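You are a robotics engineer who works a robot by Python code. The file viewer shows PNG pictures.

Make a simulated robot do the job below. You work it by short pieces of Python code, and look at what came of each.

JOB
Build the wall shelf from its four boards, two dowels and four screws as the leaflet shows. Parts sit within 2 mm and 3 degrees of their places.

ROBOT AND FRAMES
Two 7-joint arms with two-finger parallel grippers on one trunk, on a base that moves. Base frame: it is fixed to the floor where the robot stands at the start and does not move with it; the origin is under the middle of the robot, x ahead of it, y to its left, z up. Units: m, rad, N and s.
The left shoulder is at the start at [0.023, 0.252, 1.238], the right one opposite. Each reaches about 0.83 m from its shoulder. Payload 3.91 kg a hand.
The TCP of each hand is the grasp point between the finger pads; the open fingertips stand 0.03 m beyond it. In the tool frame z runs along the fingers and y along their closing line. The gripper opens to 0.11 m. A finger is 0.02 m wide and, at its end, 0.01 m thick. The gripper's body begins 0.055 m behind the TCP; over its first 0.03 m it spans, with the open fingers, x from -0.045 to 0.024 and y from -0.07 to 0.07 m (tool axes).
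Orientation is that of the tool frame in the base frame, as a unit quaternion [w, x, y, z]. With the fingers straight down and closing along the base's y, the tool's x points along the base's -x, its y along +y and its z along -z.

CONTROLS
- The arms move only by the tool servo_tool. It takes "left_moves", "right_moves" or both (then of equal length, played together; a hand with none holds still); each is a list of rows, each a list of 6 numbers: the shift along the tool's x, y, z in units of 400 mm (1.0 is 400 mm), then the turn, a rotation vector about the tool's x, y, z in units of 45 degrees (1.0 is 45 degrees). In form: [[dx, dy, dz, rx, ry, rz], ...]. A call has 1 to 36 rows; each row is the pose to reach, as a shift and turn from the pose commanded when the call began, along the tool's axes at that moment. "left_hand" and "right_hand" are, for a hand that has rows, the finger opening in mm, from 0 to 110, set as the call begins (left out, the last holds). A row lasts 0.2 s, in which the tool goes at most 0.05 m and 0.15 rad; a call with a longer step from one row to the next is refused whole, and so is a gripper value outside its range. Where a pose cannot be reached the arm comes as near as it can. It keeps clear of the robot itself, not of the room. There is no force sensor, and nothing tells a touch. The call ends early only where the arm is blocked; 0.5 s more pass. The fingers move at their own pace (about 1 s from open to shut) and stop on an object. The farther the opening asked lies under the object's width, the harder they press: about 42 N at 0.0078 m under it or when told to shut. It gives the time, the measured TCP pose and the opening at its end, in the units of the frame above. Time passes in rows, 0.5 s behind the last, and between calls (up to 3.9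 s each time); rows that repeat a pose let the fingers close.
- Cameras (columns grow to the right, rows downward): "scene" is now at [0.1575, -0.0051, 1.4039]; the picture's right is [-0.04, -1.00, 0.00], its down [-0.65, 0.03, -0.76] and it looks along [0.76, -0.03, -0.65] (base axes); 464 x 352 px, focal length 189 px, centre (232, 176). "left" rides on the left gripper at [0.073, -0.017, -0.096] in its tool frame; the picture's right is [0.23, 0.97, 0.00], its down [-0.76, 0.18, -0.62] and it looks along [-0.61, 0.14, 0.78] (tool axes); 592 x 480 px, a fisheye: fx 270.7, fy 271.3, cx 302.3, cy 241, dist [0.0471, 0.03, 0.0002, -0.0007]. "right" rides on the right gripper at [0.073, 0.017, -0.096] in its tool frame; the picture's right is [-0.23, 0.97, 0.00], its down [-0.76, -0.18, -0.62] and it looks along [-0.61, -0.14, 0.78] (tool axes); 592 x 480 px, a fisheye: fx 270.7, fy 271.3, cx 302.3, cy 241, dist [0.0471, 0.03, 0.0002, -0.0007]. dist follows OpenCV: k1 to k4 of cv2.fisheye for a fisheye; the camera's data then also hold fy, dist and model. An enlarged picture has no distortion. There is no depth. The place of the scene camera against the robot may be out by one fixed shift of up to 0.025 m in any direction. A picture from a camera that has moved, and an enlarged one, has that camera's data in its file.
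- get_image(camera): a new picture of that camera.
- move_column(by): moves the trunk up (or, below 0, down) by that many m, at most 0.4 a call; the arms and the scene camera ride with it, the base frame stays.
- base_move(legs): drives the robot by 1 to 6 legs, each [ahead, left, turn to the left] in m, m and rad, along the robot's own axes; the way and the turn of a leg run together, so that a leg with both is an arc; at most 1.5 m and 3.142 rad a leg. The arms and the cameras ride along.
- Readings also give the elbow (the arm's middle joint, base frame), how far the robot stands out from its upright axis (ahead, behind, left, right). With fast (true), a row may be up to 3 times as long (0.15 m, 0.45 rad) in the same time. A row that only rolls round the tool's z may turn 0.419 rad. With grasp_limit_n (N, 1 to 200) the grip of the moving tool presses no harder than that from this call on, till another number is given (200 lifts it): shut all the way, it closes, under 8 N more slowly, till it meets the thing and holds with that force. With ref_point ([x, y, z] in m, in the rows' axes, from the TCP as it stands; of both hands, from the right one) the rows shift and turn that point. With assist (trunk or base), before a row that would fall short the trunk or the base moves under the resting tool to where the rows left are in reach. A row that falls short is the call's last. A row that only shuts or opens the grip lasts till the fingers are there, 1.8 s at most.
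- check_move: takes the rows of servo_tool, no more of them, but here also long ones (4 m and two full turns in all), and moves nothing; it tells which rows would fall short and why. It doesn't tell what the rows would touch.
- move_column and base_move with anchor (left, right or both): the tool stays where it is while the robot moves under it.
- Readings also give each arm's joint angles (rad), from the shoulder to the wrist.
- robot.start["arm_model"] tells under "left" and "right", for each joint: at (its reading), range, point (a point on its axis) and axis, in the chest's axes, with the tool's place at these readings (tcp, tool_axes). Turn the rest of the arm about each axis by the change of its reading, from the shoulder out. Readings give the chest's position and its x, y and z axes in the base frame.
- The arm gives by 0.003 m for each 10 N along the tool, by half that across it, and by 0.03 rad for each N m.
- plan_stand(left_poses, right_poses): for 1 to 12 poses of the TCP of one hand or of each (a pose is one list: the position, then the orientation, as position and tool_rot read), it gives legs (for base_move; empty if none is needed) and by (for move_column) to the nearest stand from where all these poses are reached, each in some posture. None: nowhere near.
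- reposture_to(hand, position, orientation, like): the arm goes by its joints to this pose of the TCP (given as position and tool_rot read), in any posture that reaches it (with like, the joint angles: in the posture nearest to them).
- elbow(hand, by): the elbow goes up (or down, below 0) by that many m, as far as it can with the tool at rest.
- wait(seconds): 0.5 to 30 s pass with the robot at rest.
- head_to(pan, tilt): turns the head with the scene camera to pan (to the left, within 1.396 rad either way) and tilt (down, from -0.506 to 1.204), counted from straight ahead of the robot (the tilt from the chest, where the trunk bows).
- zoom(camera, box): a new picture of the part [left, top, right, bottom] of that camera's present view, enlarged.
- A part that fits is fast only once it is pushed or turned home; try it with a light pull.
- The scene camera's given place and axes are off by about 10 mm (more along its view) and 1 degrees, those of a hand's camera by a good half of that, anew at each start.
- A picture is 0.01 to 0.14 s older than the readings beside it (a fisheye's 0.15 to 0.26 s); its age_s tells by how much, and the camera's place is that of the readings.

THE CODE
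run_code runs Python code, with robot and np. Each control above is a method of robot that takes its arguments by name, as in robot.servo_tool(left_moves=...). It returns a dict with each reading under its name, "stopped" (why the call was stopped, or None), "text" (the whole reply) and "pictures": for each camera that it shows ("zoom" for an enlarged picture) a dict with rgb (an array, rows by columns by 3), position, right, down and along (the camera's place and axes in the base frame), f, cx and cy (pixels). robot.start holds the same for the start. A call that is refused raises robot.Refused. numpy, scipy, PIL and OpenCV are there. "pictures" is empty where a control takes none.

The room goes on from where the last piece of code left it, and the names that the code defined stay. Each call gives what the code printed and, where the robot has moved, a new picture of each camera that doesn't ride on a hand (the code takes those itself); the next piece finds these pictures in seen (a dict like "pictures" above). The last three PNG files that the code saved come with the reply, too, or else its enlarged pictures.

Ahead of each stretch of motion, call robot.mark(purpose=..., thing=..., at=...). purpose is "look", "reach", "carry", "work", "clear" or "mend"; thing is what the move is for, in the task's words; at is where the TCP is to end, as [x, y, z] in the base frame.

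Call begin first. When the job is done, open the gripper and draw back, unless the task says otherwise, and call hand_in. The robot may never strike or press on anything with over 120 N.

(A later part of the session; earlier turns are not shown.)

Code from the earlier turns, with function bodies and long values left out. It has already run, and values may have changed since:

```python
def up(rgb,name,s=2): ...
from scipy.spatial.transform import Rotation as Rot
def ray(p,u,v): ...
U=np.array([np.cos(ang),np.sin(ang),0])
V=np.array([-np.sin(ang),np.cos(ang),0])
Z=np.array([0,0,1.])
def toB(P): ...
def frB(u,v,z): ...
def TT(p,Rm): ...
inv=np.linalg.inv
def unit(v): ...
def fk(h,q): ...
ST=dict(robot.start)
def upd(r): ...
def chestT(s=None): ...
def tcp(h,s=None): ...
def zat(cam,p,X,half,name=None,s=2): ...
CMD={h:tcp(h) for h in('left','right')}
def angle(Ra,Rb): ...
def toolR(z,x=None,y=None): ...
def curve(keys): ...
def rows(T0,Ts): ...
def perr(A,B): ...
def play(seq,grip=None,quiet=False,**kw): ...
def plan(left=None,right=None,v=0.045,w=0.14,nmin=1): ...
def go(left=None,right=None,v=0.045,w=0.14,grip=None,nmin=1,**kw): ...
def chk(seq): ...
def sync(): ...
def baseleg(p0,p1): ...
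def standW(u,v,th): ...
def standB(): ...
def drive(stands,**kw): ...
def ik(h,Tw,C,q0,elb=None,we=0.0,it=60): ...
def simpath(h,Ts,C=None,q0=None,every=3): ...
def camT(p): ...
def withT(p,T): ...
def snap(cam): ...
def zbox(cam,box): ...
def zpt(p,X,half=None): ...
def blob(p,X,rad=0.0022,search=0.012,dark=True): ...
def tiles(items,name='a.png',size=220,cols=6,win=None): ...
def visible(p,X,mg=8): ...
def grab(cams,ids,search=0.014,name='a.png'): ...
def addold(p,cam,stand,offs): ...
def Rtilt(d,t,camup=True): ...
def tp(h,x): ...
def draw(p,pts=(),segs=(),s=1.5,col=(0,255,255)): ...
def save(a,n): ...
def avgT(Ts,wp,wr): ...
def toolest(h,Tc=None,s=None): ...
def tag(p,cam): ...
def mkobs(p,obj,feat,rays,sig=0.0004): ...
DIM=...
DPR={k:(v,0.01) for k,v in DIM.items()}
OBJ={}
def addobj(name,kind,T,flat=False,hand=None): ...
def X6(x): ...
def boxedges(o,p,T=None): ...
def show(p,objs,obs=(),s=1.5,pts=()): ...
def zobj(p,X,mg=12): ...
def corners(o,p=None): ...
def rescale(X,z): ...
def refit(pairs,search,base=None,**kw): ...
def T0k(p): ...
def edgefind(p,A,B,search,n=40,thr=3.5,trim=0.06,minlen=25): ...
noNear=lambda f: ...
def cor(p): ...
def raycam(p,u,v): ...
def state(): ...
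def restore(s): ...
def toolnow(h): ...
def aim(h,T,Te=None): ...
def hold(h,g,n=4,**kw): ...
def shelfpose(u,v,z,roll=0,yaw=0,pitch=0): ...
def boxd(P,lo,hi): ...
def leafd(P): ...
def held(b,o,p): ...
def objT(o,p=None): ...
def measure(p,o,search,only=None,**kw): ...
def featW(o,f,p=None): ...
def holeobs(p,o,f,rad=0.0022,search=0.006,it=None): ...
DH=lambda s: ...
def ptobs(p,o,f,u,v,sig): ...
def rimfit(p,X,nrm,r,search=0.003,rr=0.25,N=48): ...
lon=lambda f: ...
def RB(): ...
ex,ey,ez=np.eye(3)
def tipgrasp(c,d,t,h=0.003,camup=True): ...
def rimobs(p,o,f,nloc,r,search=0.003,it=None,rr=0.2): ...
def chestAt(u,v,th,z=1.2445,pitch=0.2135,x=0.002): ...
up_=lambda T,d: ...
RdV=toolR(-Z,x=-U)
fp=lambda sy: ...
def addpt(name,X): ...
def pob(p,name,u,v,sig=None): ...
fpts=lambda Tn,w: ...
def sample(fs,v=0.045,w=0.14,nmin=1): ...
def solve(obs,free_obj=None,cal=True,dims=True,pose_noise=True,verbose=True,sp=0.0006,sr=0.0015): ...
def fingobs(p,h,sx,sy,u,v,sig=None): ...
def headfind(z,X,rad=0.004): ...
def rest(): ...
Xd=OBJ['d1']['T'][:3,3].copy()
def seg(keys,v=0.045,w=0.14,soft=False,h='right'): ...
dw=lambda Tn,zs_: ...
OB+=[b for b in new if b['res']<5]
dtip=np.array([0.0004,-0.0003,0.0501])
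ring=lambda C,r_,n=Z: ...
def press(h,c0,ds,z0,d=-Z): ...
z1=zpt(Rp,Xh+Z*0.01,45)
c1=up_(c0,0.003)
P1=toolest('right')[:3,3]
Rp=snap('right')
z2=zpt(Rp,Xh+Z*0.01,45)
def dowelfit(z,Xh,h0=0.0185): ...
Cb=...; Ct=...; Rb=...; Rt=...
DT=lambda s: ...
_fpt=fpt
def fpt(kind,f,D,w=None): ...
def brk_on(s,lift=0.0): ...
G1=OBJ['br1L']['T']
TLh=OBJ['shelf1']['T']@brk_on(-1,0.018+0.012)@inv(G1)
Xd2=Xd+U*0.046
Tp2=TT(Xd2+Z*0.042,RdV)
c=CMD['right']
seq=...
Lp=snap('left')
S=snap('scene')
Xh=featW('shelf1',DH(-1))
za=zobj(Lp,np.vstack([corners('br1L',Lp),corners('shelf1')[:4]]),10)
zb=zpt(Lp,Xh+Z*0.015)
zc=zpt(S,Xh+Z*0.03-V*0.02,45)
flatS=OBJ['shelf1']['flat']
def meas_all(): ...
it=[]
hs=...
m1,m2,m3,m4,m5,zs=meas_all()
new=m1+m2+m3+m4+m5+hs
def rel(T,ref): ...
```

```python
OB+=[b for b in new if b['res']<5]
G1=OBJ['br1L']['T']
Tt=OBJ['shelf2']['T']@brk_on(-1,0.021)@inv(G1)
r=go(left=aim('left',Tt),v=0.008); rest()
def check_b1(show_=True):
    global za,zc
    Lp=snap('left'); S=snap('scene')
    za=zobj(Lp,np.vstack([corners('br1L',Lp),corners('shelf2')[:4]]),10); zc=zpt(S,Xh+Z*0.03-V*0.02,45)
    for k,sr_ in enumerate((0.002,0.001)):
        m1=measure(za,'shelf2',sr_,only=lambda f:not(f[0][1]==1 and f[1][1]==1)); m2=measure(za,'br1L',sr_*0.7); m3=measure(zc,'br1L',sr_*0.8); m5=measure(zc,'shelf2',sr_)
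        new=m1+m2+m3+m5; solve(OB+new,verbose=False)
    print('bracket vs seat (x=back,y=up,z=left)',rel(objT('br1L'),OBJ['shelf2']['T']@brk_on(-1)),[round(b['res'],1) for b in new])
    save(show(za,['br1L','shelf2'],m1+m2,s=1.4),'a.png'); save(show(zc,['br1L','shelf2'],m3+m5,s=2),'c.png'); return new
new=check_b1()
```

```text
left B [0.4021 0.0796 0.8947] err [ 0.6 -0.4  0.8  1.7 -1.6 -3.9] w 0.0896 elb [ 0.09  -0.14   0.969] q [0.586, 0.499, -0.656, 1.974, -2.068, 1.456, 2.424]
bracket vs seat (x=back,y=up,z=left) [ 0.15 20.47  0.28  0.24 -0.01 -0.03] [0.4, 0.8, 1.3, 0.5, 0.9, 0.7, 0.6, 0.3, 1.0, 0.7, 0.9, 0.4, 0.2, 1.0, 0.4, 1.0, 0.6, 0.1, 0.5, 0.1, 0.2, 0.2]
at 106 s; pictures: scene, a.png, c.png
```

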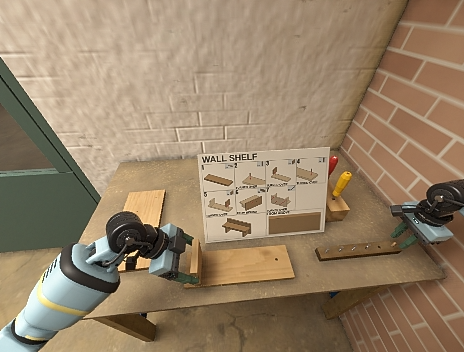

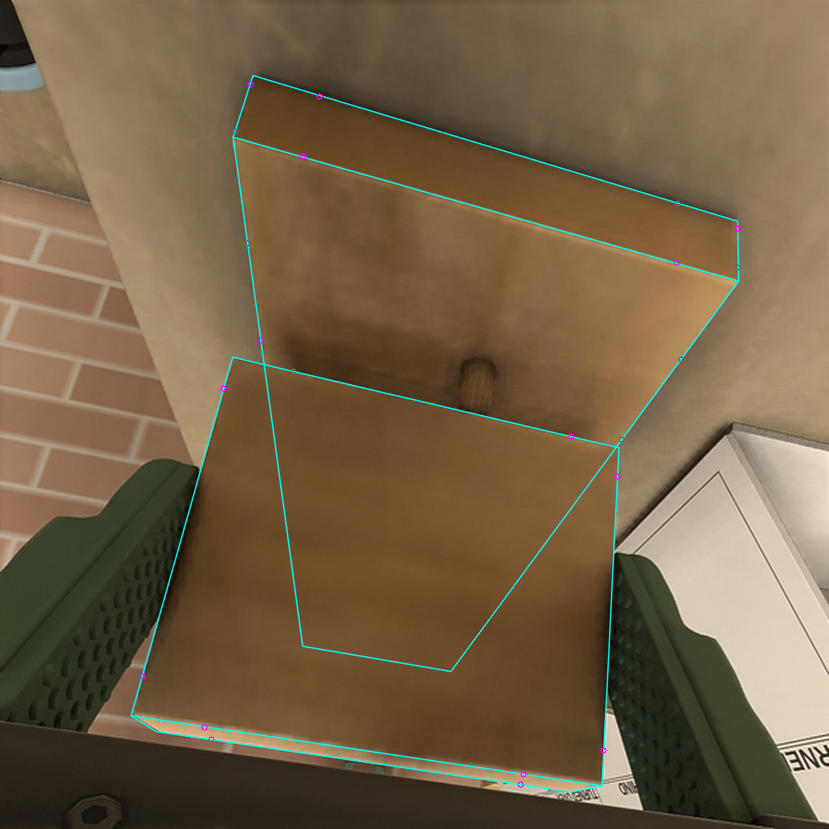

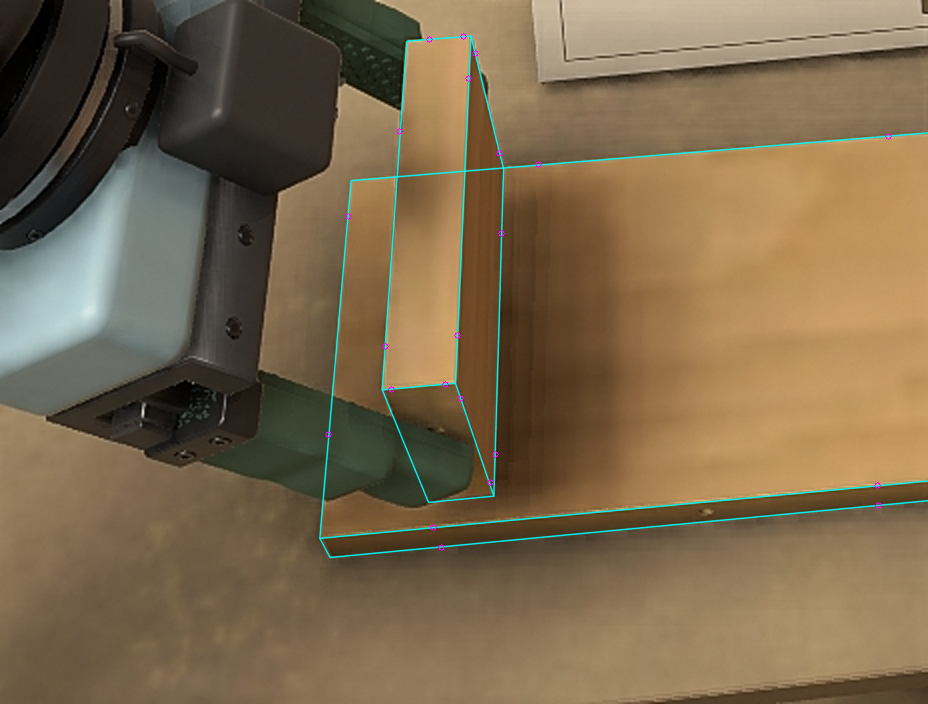

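```python
OB+=[b for b in new if b['res']<5]
c0=up_(CMD['left'],U*0.0002); P0=toolest('left')[:3,3]
robot.mark(purpose='work',thing='first bracket',at=[float(x) for x in up_(c0,-0.0205)[:3,3]])
def pushL(ds,lat):
    r=play({'left':[up_(c0,-Z*d+U*l) for d,l in zip(ds,lat)]},quiet=True); rest(); Tn=toolest('left')
    print('cmd %.1f'%(ds[-1]*1e3),'moved',(toB(Tn[:3,3])-toB(P0))*1000,'err',perr(Tn,CMD['left']).round(1))
pushL((0.0015,0.003,0.005,0.007,0.009,0.011),(0,0,0,0.0002,0.0004,0.0006))
Lp=snap('left'); za=zobj(Lp,np.vstack([corners('br1L',Lp),corners('shelf2')[:4]]),10); save(show(za,['br1L','shelf2'],s=1.4),'a.png')
```

```text
cmd 11.0 moved [ 1.1825  0.4823 -5.1743] err [ 0.7 -0.4  5.6  6.6 -6.4 -0.7]
at 107 s; pictures: scene, a.png
```

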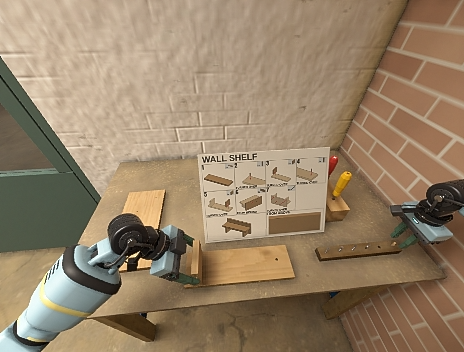

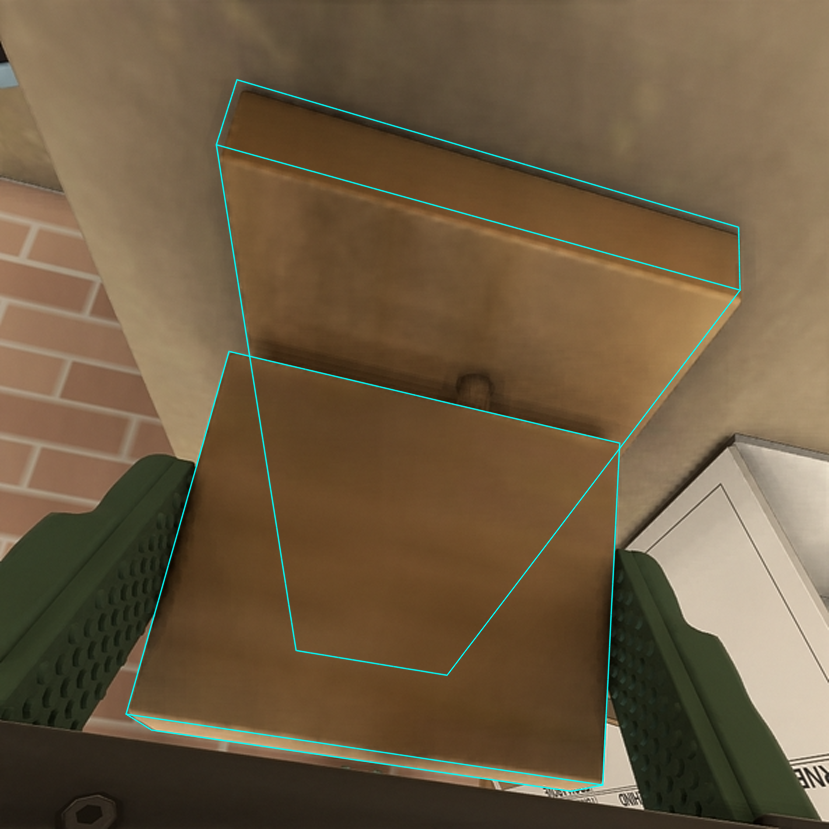

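```python
def relcheck(sh,bk,s,hand='left',show_=True):
    Lp=snap(hand); S=snap('scene'); Xh=featW(sh,DH(s))
    za=zobj(Lp,np.vstack([corners(bk,Lp),corners(sh)[:4] if s<0 else corners(sh)[4:]]),10); zc=zpt(S,Xh+Z*0.03-V*0.02,45)
    for k,sr_ in enumerate((0.004,0.002,0.001)):
        m1=measure(za,sh,sr_,only=lambda f:not(f[0][1]==-s and f[1][1]==-s)); m2=measure(za,bk,min(0.002,sr_*0.7)); m3=measure(zc,bk,min(0.002,sr_*0.8)); m5=measure(zc,sh,min(0.002,sr_))
        new=m1+m2+m3+m5; solve(new,cal=False,dims=False,verbose=False)
    print('bracket vs seat (x=back,y=up,z=left)',rel(objT(bk),OBJ[sh]['T']@brk_on(s)),[round(b['res'],1) for b in new])
    if show_: save(show(za,[bk,sh],m1+m2,s=1.4),'a.png'); save(show(zc,[bk,sh],m3+m5,s=2),'c.png')
addobj('shelf3','shelf',OBJ['shelf2']['T'],flat=flatS); addobj('br1M','brk',G1,hand='left'); OBJ['br1M']['flat']=OBJ['br1L']['flat']
relcheck('shelf3','br1M',-1); print(rel(OBJ['shelf3']['T'],OBJ['shelf2']['T']),rel(OBJ['br1M']['T'],G1))
```

```text
bracket vs seat (x=back,y=up,z=left) [ 0.39 13.81  0.07  0.25  0.13 -0.3 ] [1.3, 1.6, 1.3, 0.5, 0.8, 0.3, 0.5, 0.3, 0.1, 0.8, 0.2, 0.4, 0.1, 0.7, 0.5, 1.5, 2.2, 0.3, 0.2, 0.3, 0.1, 0.6]
[ 0.56 -0.57 -0.25 -0.   -0.01  0.05] [-0.09  0.02 -0.04 -0.09  0.03  0.03]
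at 107 s; pictures: a.png, c.png
```

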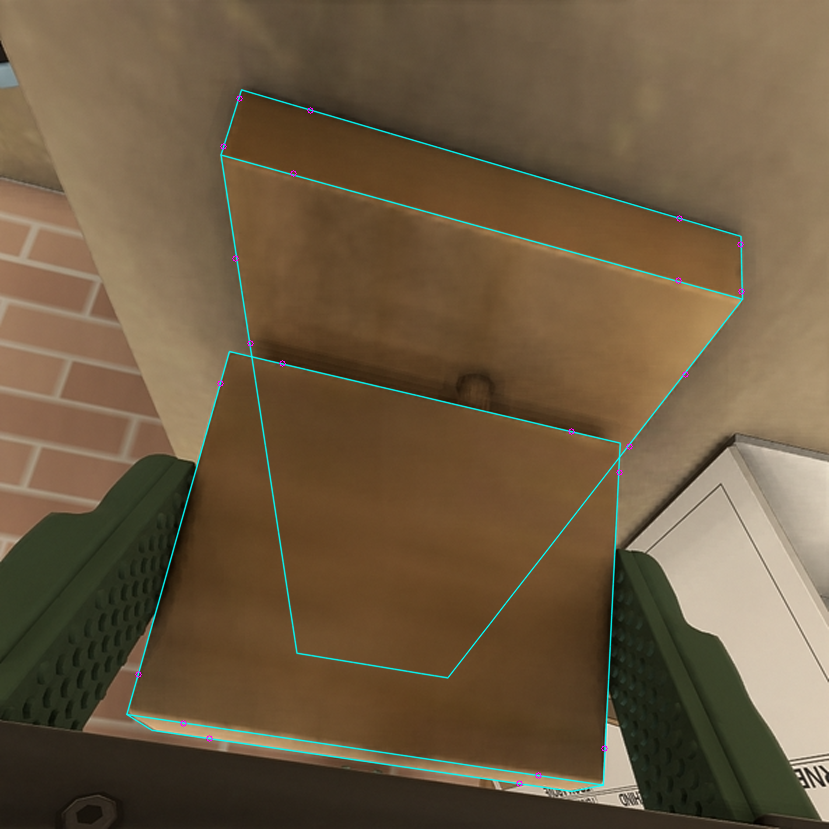

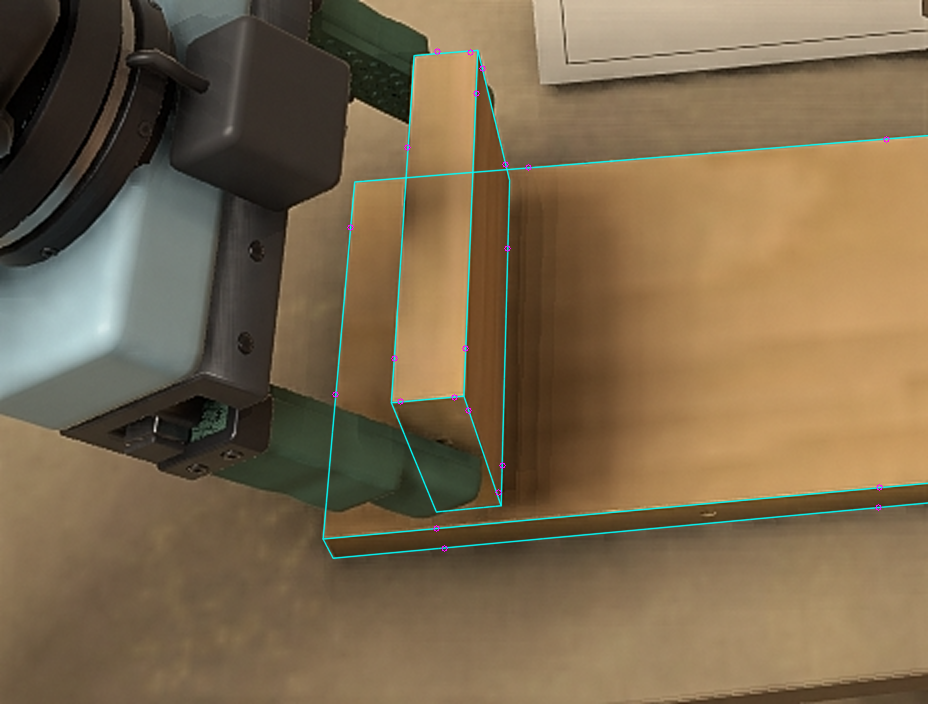

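```python
pushL((0.014,0.017,0.020,0.023,0.026,0.029),(0.0006,0.0006,0.0007,0.0008,0.0009,0.001))
relcheck('shelf3','br1M',-1); print(rel(OBJ['shelf3']['T'],OBJ['shelf2']['T']),rel(OBJ['br1M']['T'],G1))
```

```text
cmd 29.0 moved [  1.1116   0.2537 -15.6162] err [  0.2  -0.4  13.2  -3.6 -21.   -2.1]
bracket vs seat (x=back,y=up,z=left) [ 0.27  4.63 -0.12  0.04 -0.   -0.07] [1.2, 1.4, 0.7, 1.1, 0.1, 0.3, 0.2, 0.1, 1.0, 0.5, 4.7, 0.1, 0.5, 0.8, 2.2, 0.4, 0.3, 0.5, 0.2, 0.2, 0.3]
[ 0.5  -0.27 -0.07 -0.   -0.    0.04] [-0.03  0.23  0.03 -1.33 -0.02  0.11]
at 109 s; pictures: scene, a.png, c.png
```

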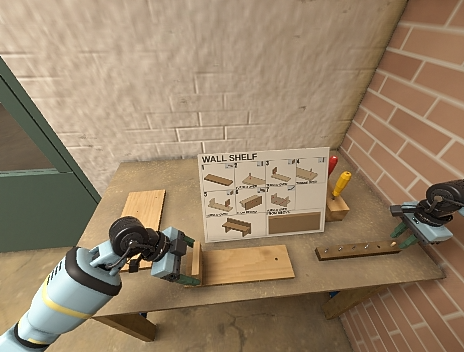

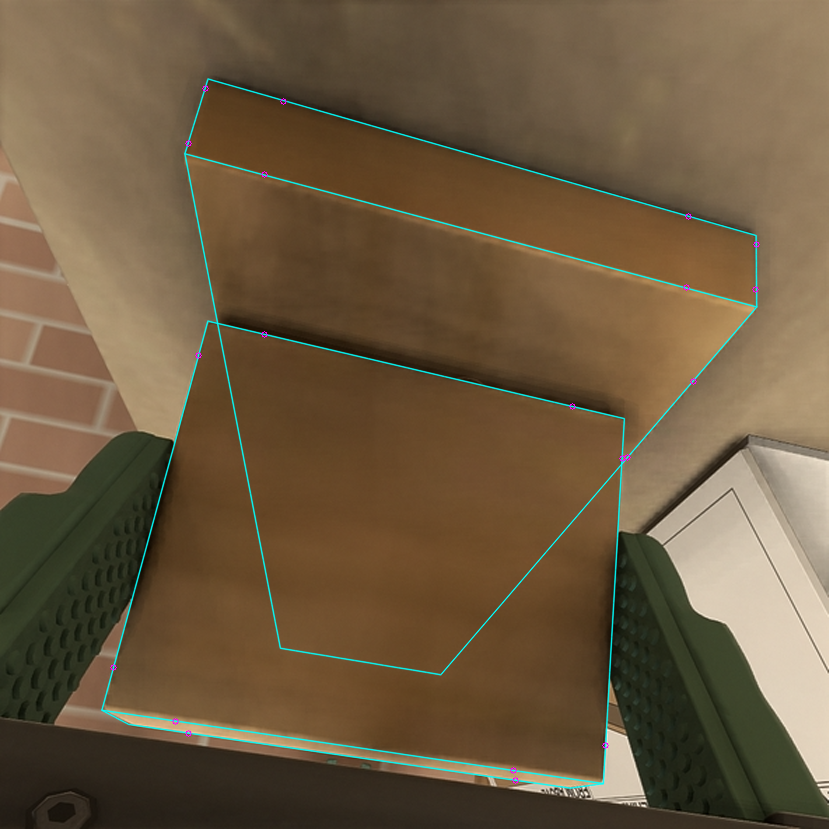

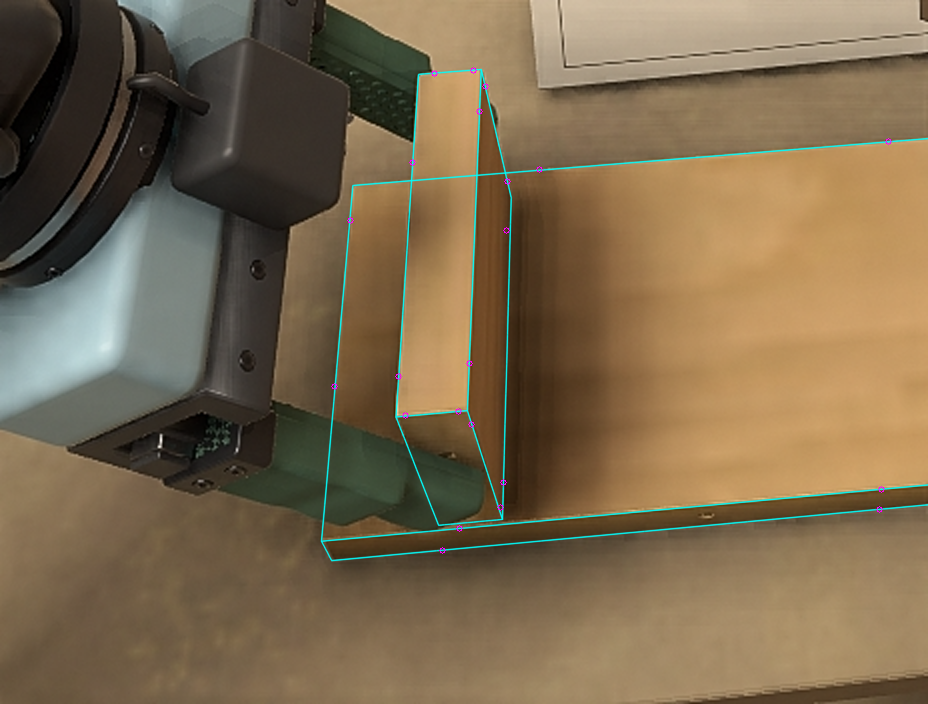

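```python
pushL((0.032,0.035,0.037,0.039),(0.001,0.001,0.001,0.001))
relcheck('shelf3','br1M',-1); print(rel(OBJ['shelf3']['T'],OBJ['shelf2']['T']),rel(OBJ['br1M']['T'],G1))
```

```text
cmd 39.0 moved [  1.1276   1.027  -21.5233] err [  0.5   0.3  17.3  -5.5 -29.9  -2.9]
bracket vs seat (x=back,y=up,z=left) [ 0.17  0.68 -0.21  0.11 -0.01  0.01] [3.2, 1.1, 1.1, 0.4, 0.2, 1.2, 1.0, 2.8, 1.4, 1.2, 6.9, 0.2, 0.4, 0.8, 1.0, 0.6, 0.1, 0.3, 0.6, 0.2, 0.0]
[ 0.6  -0.82 -0.09 -0.   -0.01  0.05] [-0.01  2.12  0.03 -1.74  0.03  0.29]
at 111 s; pictures: scene, a.png, c.png
```

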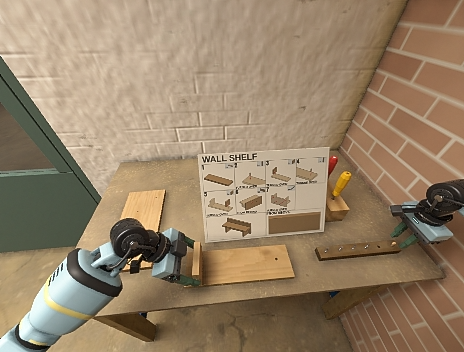

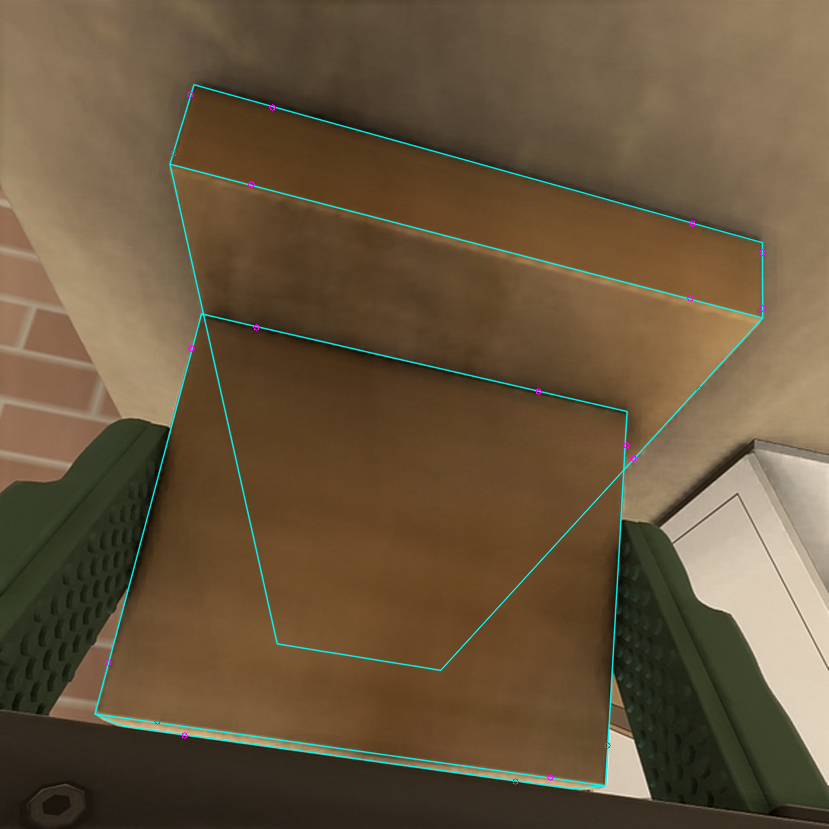

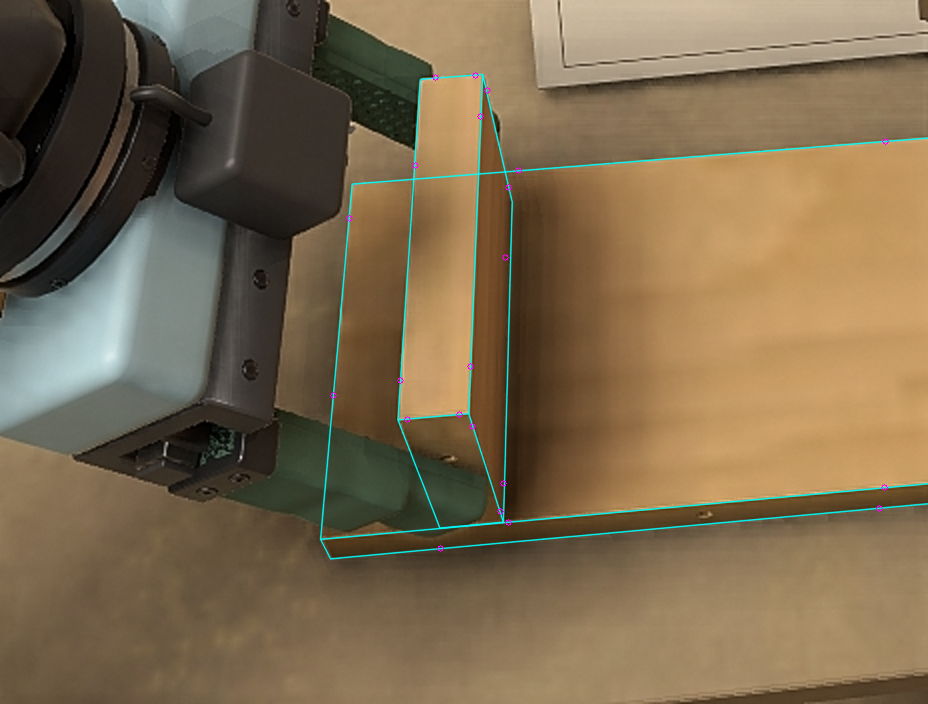

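```python
def joint(name):
    Lp=snap('left'); Xc=featW('br1M',('c',1,-1,1),Lp); Xe=featW('br1M',('c',-1,-1,1),Lp)
    return [zpt(Lp,Xc,45),zpt(Lp,Xe,45)]
j1=joint(0)
pushL((0.041,0.043),(0.001,0.001))
relcheck('shelf3','br1M',-1,show_=False); print(rel(OBJ['br1M']['T'],G1))
j2=joint(0)
save(np.vstack([np.hstack([p['rgb'] for p in j1]),np.hstack([p['rgb'] for p in j2])]),'a.png')
```

```text
cmd 43.0 moved [  0.9624   0.7243 -24.3878] err [  0.2   0.1  18.4  -6.8 -31.9  -5.3]
bracket vs seat (x=back,y=up,z=left) [ 0.07  0.14 -0.08  0.01  0.05  0.03] [0.8, 1.4, 0.5, 0.1, 0.7, 0.8, 0.4, 1.4, 5.5, 0.3, 0.7, 0.6, 1.8, 0.6, 0.1, 0.2, 0.8, 0.5, 0.5]
[-0.03  3.65  0.16 -2.02  0.12  0.27]
at 112 s; pictures: scene, a.png
```

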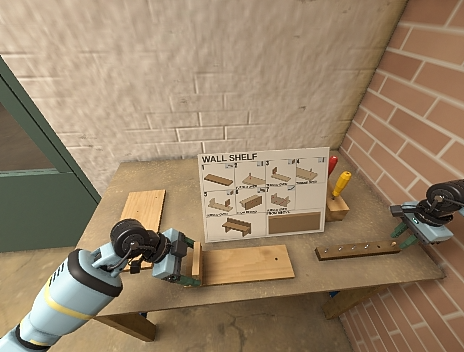

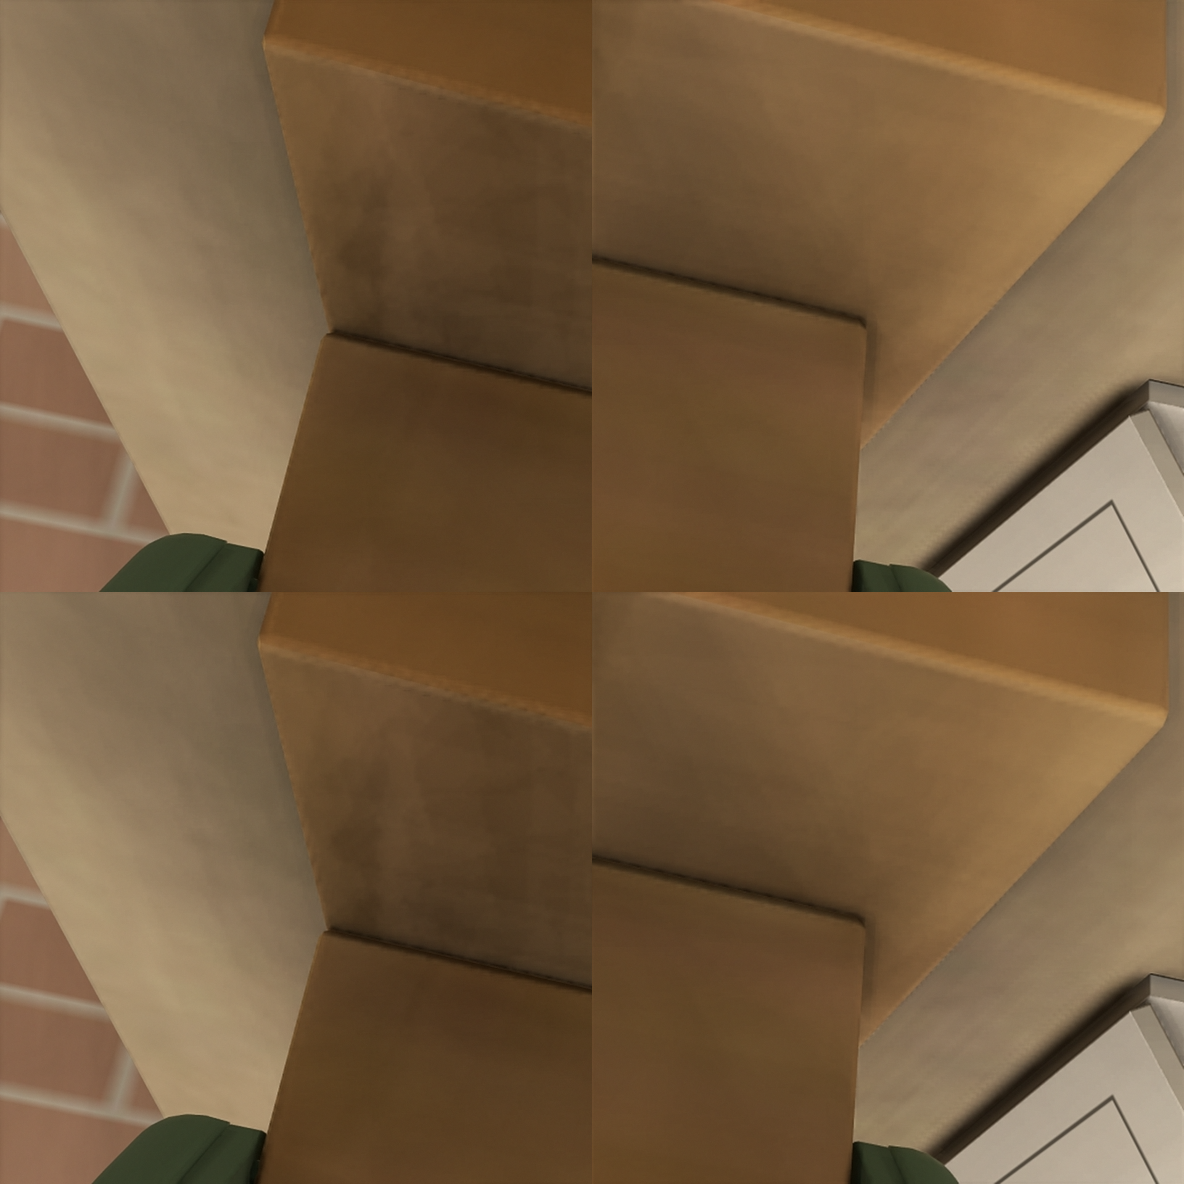

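```python
pushL((0.039,0.033,0.028,0.024,0.0215,0.0205),(0.001,)*6)
addobj('shelf4','shelf',OBJ['shelf3']['T'],flat=False)
relcheck('shelf4','br1M',-1,show_=False); print(rel(OBJ['shelf4']['T'],OBJ['shelf3']['T']), (featW('shelf4',('c',-1,0,1))[2]-DIM['zt'])*1000)
j3=joint(0); save(np.hstack([p['rgb'] for p in j3]),'a.png')
```

```text
cmd 20.5 moved [  2.9238   0.8278 -19.0979] err [ 2.1 -0.7  1.2  4.6 -0.6 -3.8]
bracket vs seat (x=back,y=up,z=left) [ 0.59  3.65 -2.22 -1.3   0.35 -0.39] [0.8, 2.1, 0.2, 1.8, 0.6, 3.1, 2.3, 4.9, 0.6, 0.3, 1.7, 0.8, 0.8, 0.3, 3.1, 0.4, 2.2, 1.2]
[ 0.35  0.41 -2.33 -0.43  0.65  0.19] 0.5057826127803366
at 114 s; pictures: scene, a.png
```

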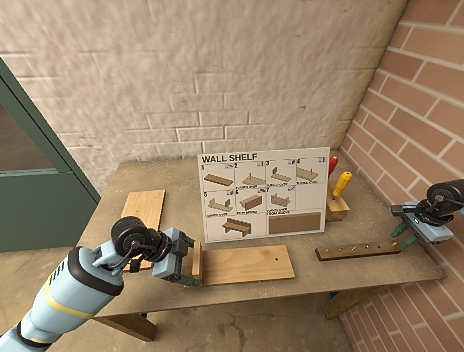

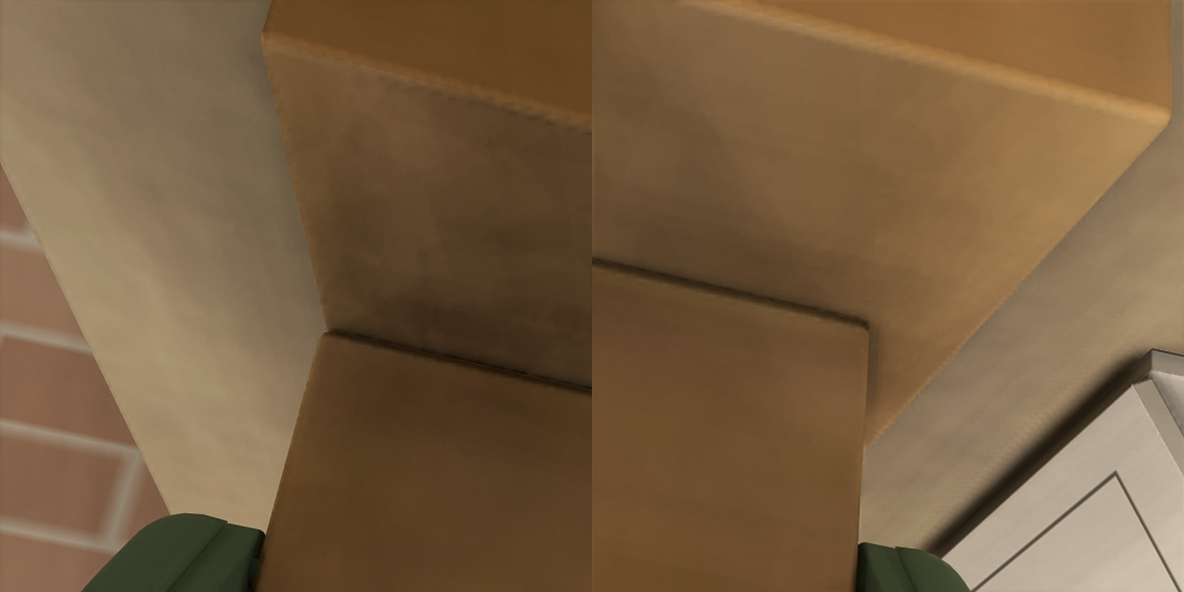

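```python
pushL((0.0225,0.0243,0.025),(0.0005,0,0))
robot.mark(purpose='clear',thing='first bracket',at=[float(x) for x in frB(0.27,0.06,0.97)])
r=hold('left',106,1,quiet=True)
cl=CMD['left']
r=go(left=[cl@TT([0,0,-0.035],np.eye(3)),TT(frB(0.27,0.06,0.97),cl[:3,:3])]); rest()
Rp=snap('right'); S=snap('scene'); zd=zpt(Rp,Xd2-Z*0.006,45); zr2=zbox('scene',[340,225,417,275])
Ct,Rt,uvt,_=rimfit(zd,Xd2,Z,0.003,0.003,0.1); print(toB(Ct),toB(Xd2),Rt)
save(draw(zd,[Ct,Xd2],ring(Ct,Rt),s=1.4),'a.png'); save(draw(zr2,[Ct]+fpts(toolnow('right'),ST['right_width']),s=2.5),'b.png')
addobj('shelf5','shelf',OBJ['shelf3']['T'],flat=flatS); addobj('brA','brk',OBJ['shelf3']['T']@brk_on(-1))
zs=zobj(S,np.vstack([corners('shelf5'),corners('brA')])); zc=zpt(S,featW('brA',('o',)),39)
for sr_ in(0.003,0.0012):
    m4=measure(zs,'shelf5',sr_); m3=measure(zc,'brA',sr_); hs=rimobs(S,'shelf5',DH(1),[0,0,-1],0.0043)
    solve(m4+m3+hs,cal=False,dims=False,verbose=False)
print(rel(OBJ['brA']['T'],OBJ['shelf5']['T']@brk_on(-1)),rel(OBJ['shelf5']['T'],OBJ['shelf3']['T']))
save(np.hstack([show(zs,['shelf5','brA'],m4,1.6),show(zc,[],[],1.6)]),'c.png')
```

```text
cmd 25.0 moved [  1.0407  -0.4879 -23.7632] err [ 0.7 -1.5  1.   1.2 -5.4 -0.4]
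left B [0.2717 0.0596 0.971 ] err [ 1.3 -1.1  1.   4.4  4.9 -1.1] w 0.1063 elb [-0.003 -0.176  1.022] q [0.497, 0.827, -0.339, 2.154, -1.721, 1.548, 2.353]
[1.0443 0.0969 0.8392] [1.0454 0.0964 0.8392] 0.0028771239910354487
[-0.8  -0.74  0.07 -0.03 -0.05 -0.27] [-0.51  0.57 -0.02 -0.   -0.   -0.17]
at 119 s; pictures: scene, a.png, b.png, c.png
```

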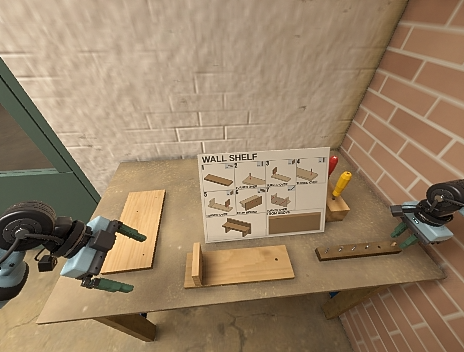

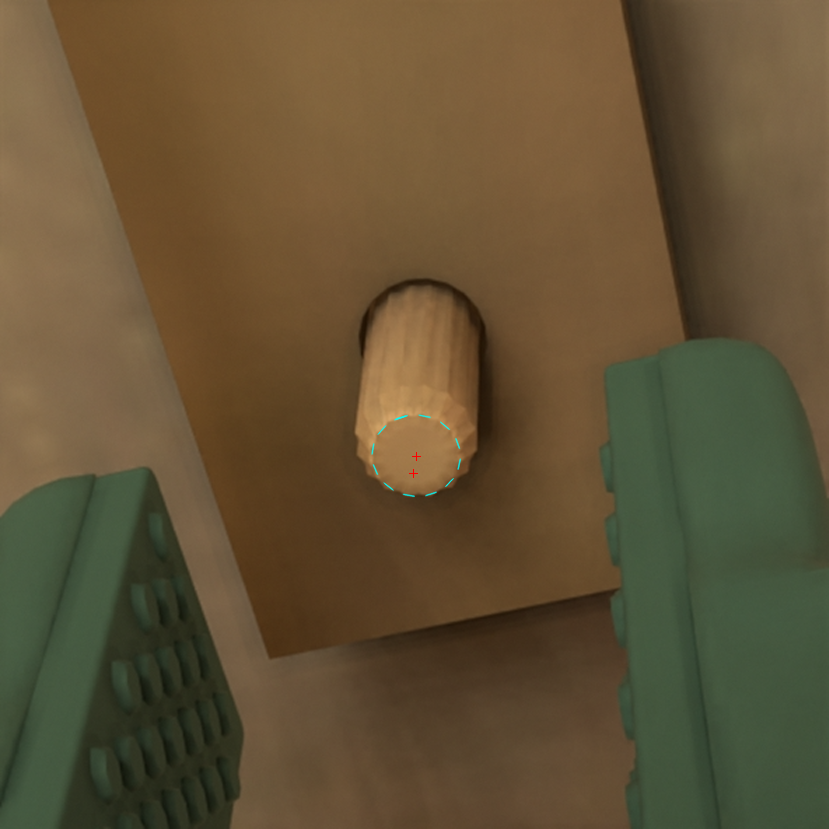

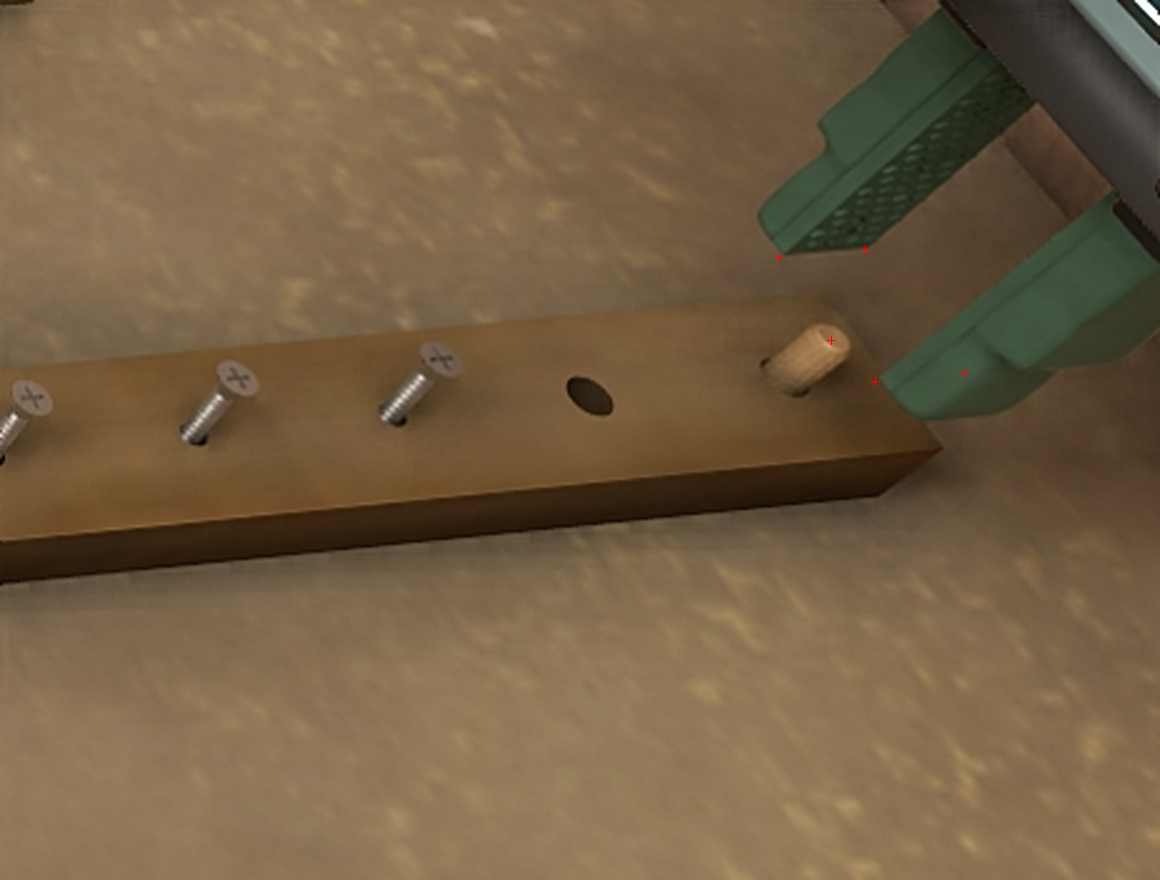

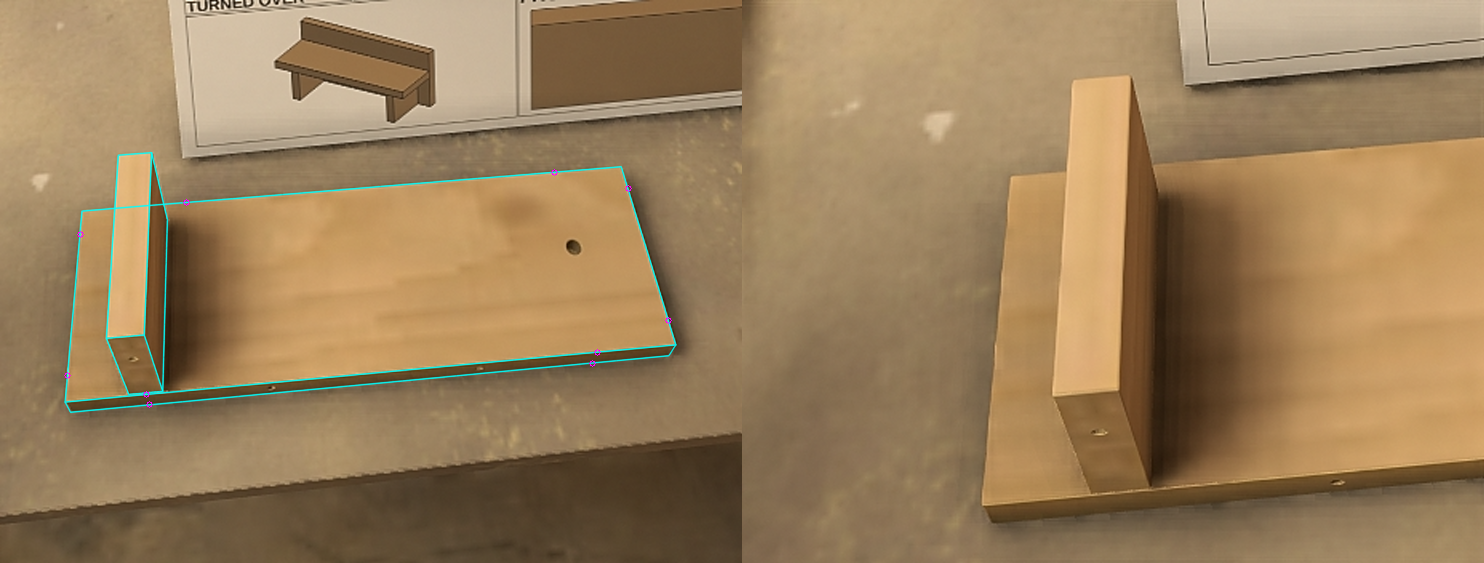

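```python
Xd2=Ct.copy(); Tg=TT(Xd2+Z*(0.03-0.010),RdV)
robot.mark(purpose='reach',thing='second dowel',at=[float(x) for x in Tg[:3,3]])
Tc=aim('right',Tg); r=go(right=Tc,v=0.012); 
r=hold('right',0,1)
c0=CMD['right'].copy(); Xh=featW('shelf5',DH(1)); Th=TT(Xh+Z*(0.05+0.013),RdV)
robot.mark(purpose='carry',thing='second dowel',at=[float(x) for x in Th[:3,3]])
s=[up_(c0,d) for d in(0.004,0.011,0.02,0.032)]+seg([up_(c0,0.032),up_(c0,Z*0.05-U*0.02),TT(frB(0.88,0.095,0.918),RdV),TT(frB(0.72,0.09,0.902),RdV),Th],soft=True)
r=play({'right':s}); rest()
Rp=snap('right'); Tn=toolnow('right'); za=zpt(Rp,Tn[:3,3]-Z*0.045,50)
dw=lambda Tn,zs_:[Tn[:3,:3]@(dtip+[0,0,z_-0.03])+Tn[:3,3] for z_ in zs_]
save(draw(za,[Xh]+dw(Tn,(0,0.03)),ring(dw(Tn,(0.0288,))[0],0.004)+ring(dw(Tn,(0,))[0],0.003),s=1.8),'a.png')
```

```text
right B [1.0446 0.0966 0.8596] err [ 0.6 -0.2 -0.4  3.5  2.  -0. ] w 0.0261 elb [ 1.055 -0.187  1.172] q [0.962, 1.326, -1.141, 1.475, -1.723, 1.175, -1.429]
right B [1.0426 0.0972 0.8599] err [-1.   1.2 -0.1  3.5  2.  -0. ] w 0.0061 elb [ 1.055 -0.187  1.172] q [0.962, 1.326, -1.141, 1.478, -1.724, 1.176, -1.426]
right B [0.6592 0.0873 0.8794] err [ 0.8 -1.5 -0.2 -2.   0.4  3.1] w 0.0061 elb [ 0.933 -0.055  1.074] q [1.087, 0.702, -1.26, 1.97, -2.112, 1.614, -0.401]
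at 125 s; pictures: scene, a.png
```

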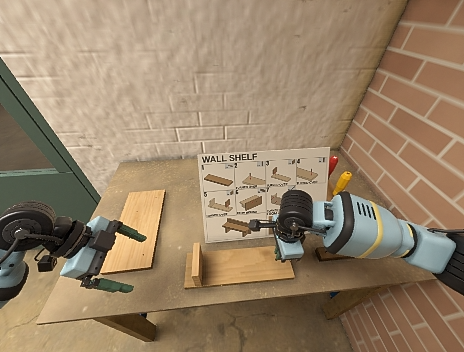

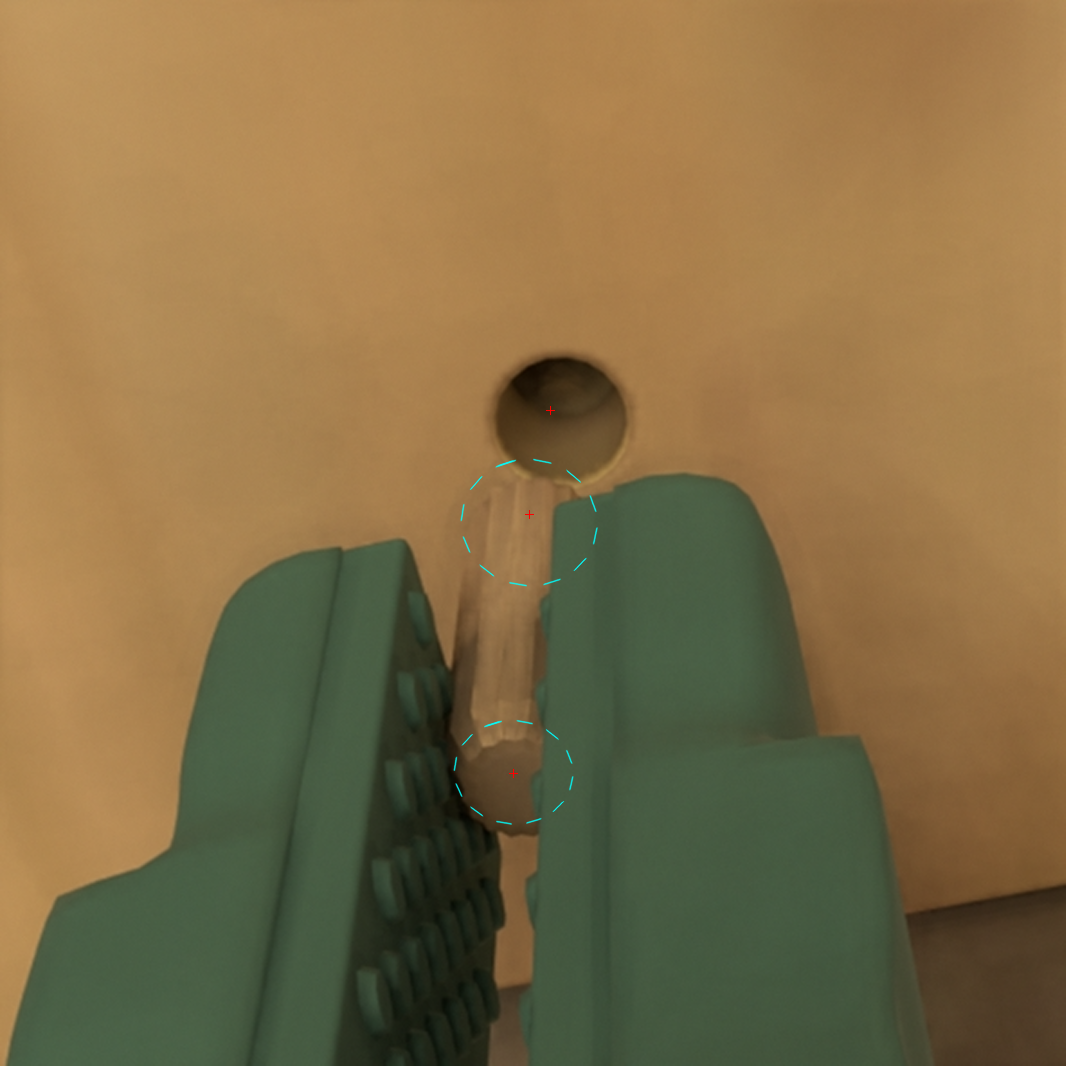

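```python
dtip=np.array([0.0,-0.0003,0.0494])
new=rimobs(Rp,'shelf5',DH(1),[0,0,-1],0.0043,search=0.002)+m4+hs
solve(new,cal=False,dims=False,verbose=False); Xh=featW('shelf5',DH(1))
c0=aim('right',TT(Xh+Z*0.002-RdV@dtip,RdV)); P0=(toolnow('right')@inv(CMD['right'])@c0)[:3,3]
robot.mark(purpose='work',thing='second dowel',at=[float(x) for x in up_(c0,-0.013)[:3,3]])
r=play({'right':[up_(c0,d) for d in(0.008,0.004,0.001,-0.001,-0.003,-0.005,-0.0075,-0.010)]},quiet=True); rest()
went=(P0-toolest('right')[:3,3])[2]; print(went)
if went>0.0045: press('right',c0,(0.013,0.016,0.019,0.0215,0.023),P0)
Rp=snap('right'); Tn=toolnow('right'); zb=zpt(Rp,Tn[:3,:3]@(dtip-[0,0,0.012])+Tn[:3,3],45)
save(draw(zb,[Xh,dw(Tn,(0,))[0]],ring(Xh,0.0047),s=1.5),'a.png')
```

```text
0.006893715651107968
cmd 23.0 went 13.9 err [ 0.6 -0.9  8.7  1.4 -0.7 -1.5] w 0.0061
at 129 s; pictures: scene, a.png
```

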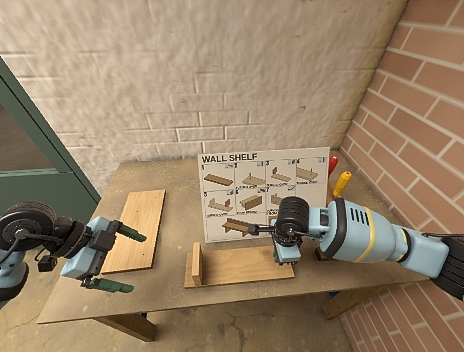

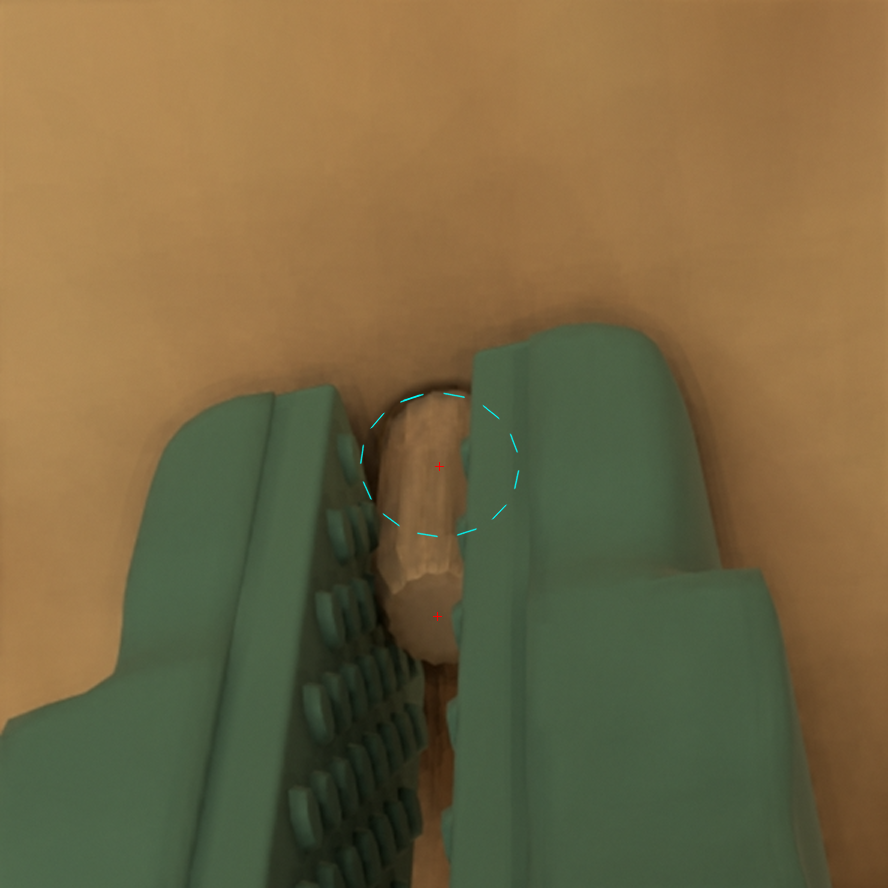

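```python
robot.mark(purpose='work',thing='second dowel',at=[float(x) for x in Xh+Z*0.048])
r=play({'right':[up_(c0,-d) for d in(0.019,0.016,0.0142)]},quiet=True)
r=hold('right',16,1,quiet=True)
c1=up_(c0,0.002); r=go(right=c1,v=0.012,quiet=True); r=hold('right',0,1,quiet=True)
P1=toolest('right')[:3,3]; print('tips over board',(P1[2]-0.03-Xh[2])*1000)
press('right',c1,(0.003,0.006,0.010,0.014,0.018,0.021,0.023),P1)
print('tips over board',(toolest('right')[2,3]-0.03-Xh[2])*1000)
robot.mark(purpose='clear',thing='second dowel',at=[float(x) for x in up_(c1,0.03)[:3,3]])
r=play({'right':[up_(c1,-d) for d in(0.017,0.010,0.003,-0.003)]},quiet=True)
r=go(right=up_(c1,0.03),grip={'right':108},v=0.012,quiet=True); rest()
Rp=snap('right'); z2=zpt(Rp,Xh+Z*0.01,45); Cb,Ct,Rt,Rb=dowelfit(z2,Xh); print((Ct-Cb)*1000,Rt,Rb)
save(draw(z2,[Cb,Ct],ring(Cb,Rb)+ring(Ct,Rt),s=1.2),'a.png')
S=snap('scene'); zsd=zbox('scene',[305,140,385,225]); up(zsd['rgb'],'b.png',2.4)
```

```text
tips over board 23.92325017892749
cmd 23.0 went 5.1 err [ 0.8 -0.8 18.1  4.3 -4.9 -1. ] w 0.0
tips over board 18.836055732992406
[-0.0057 -0.0063 17.6485] 0.003021437990095599 0.004828957903902129
at 137 s; pictures: scene, a.png, b.png
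```

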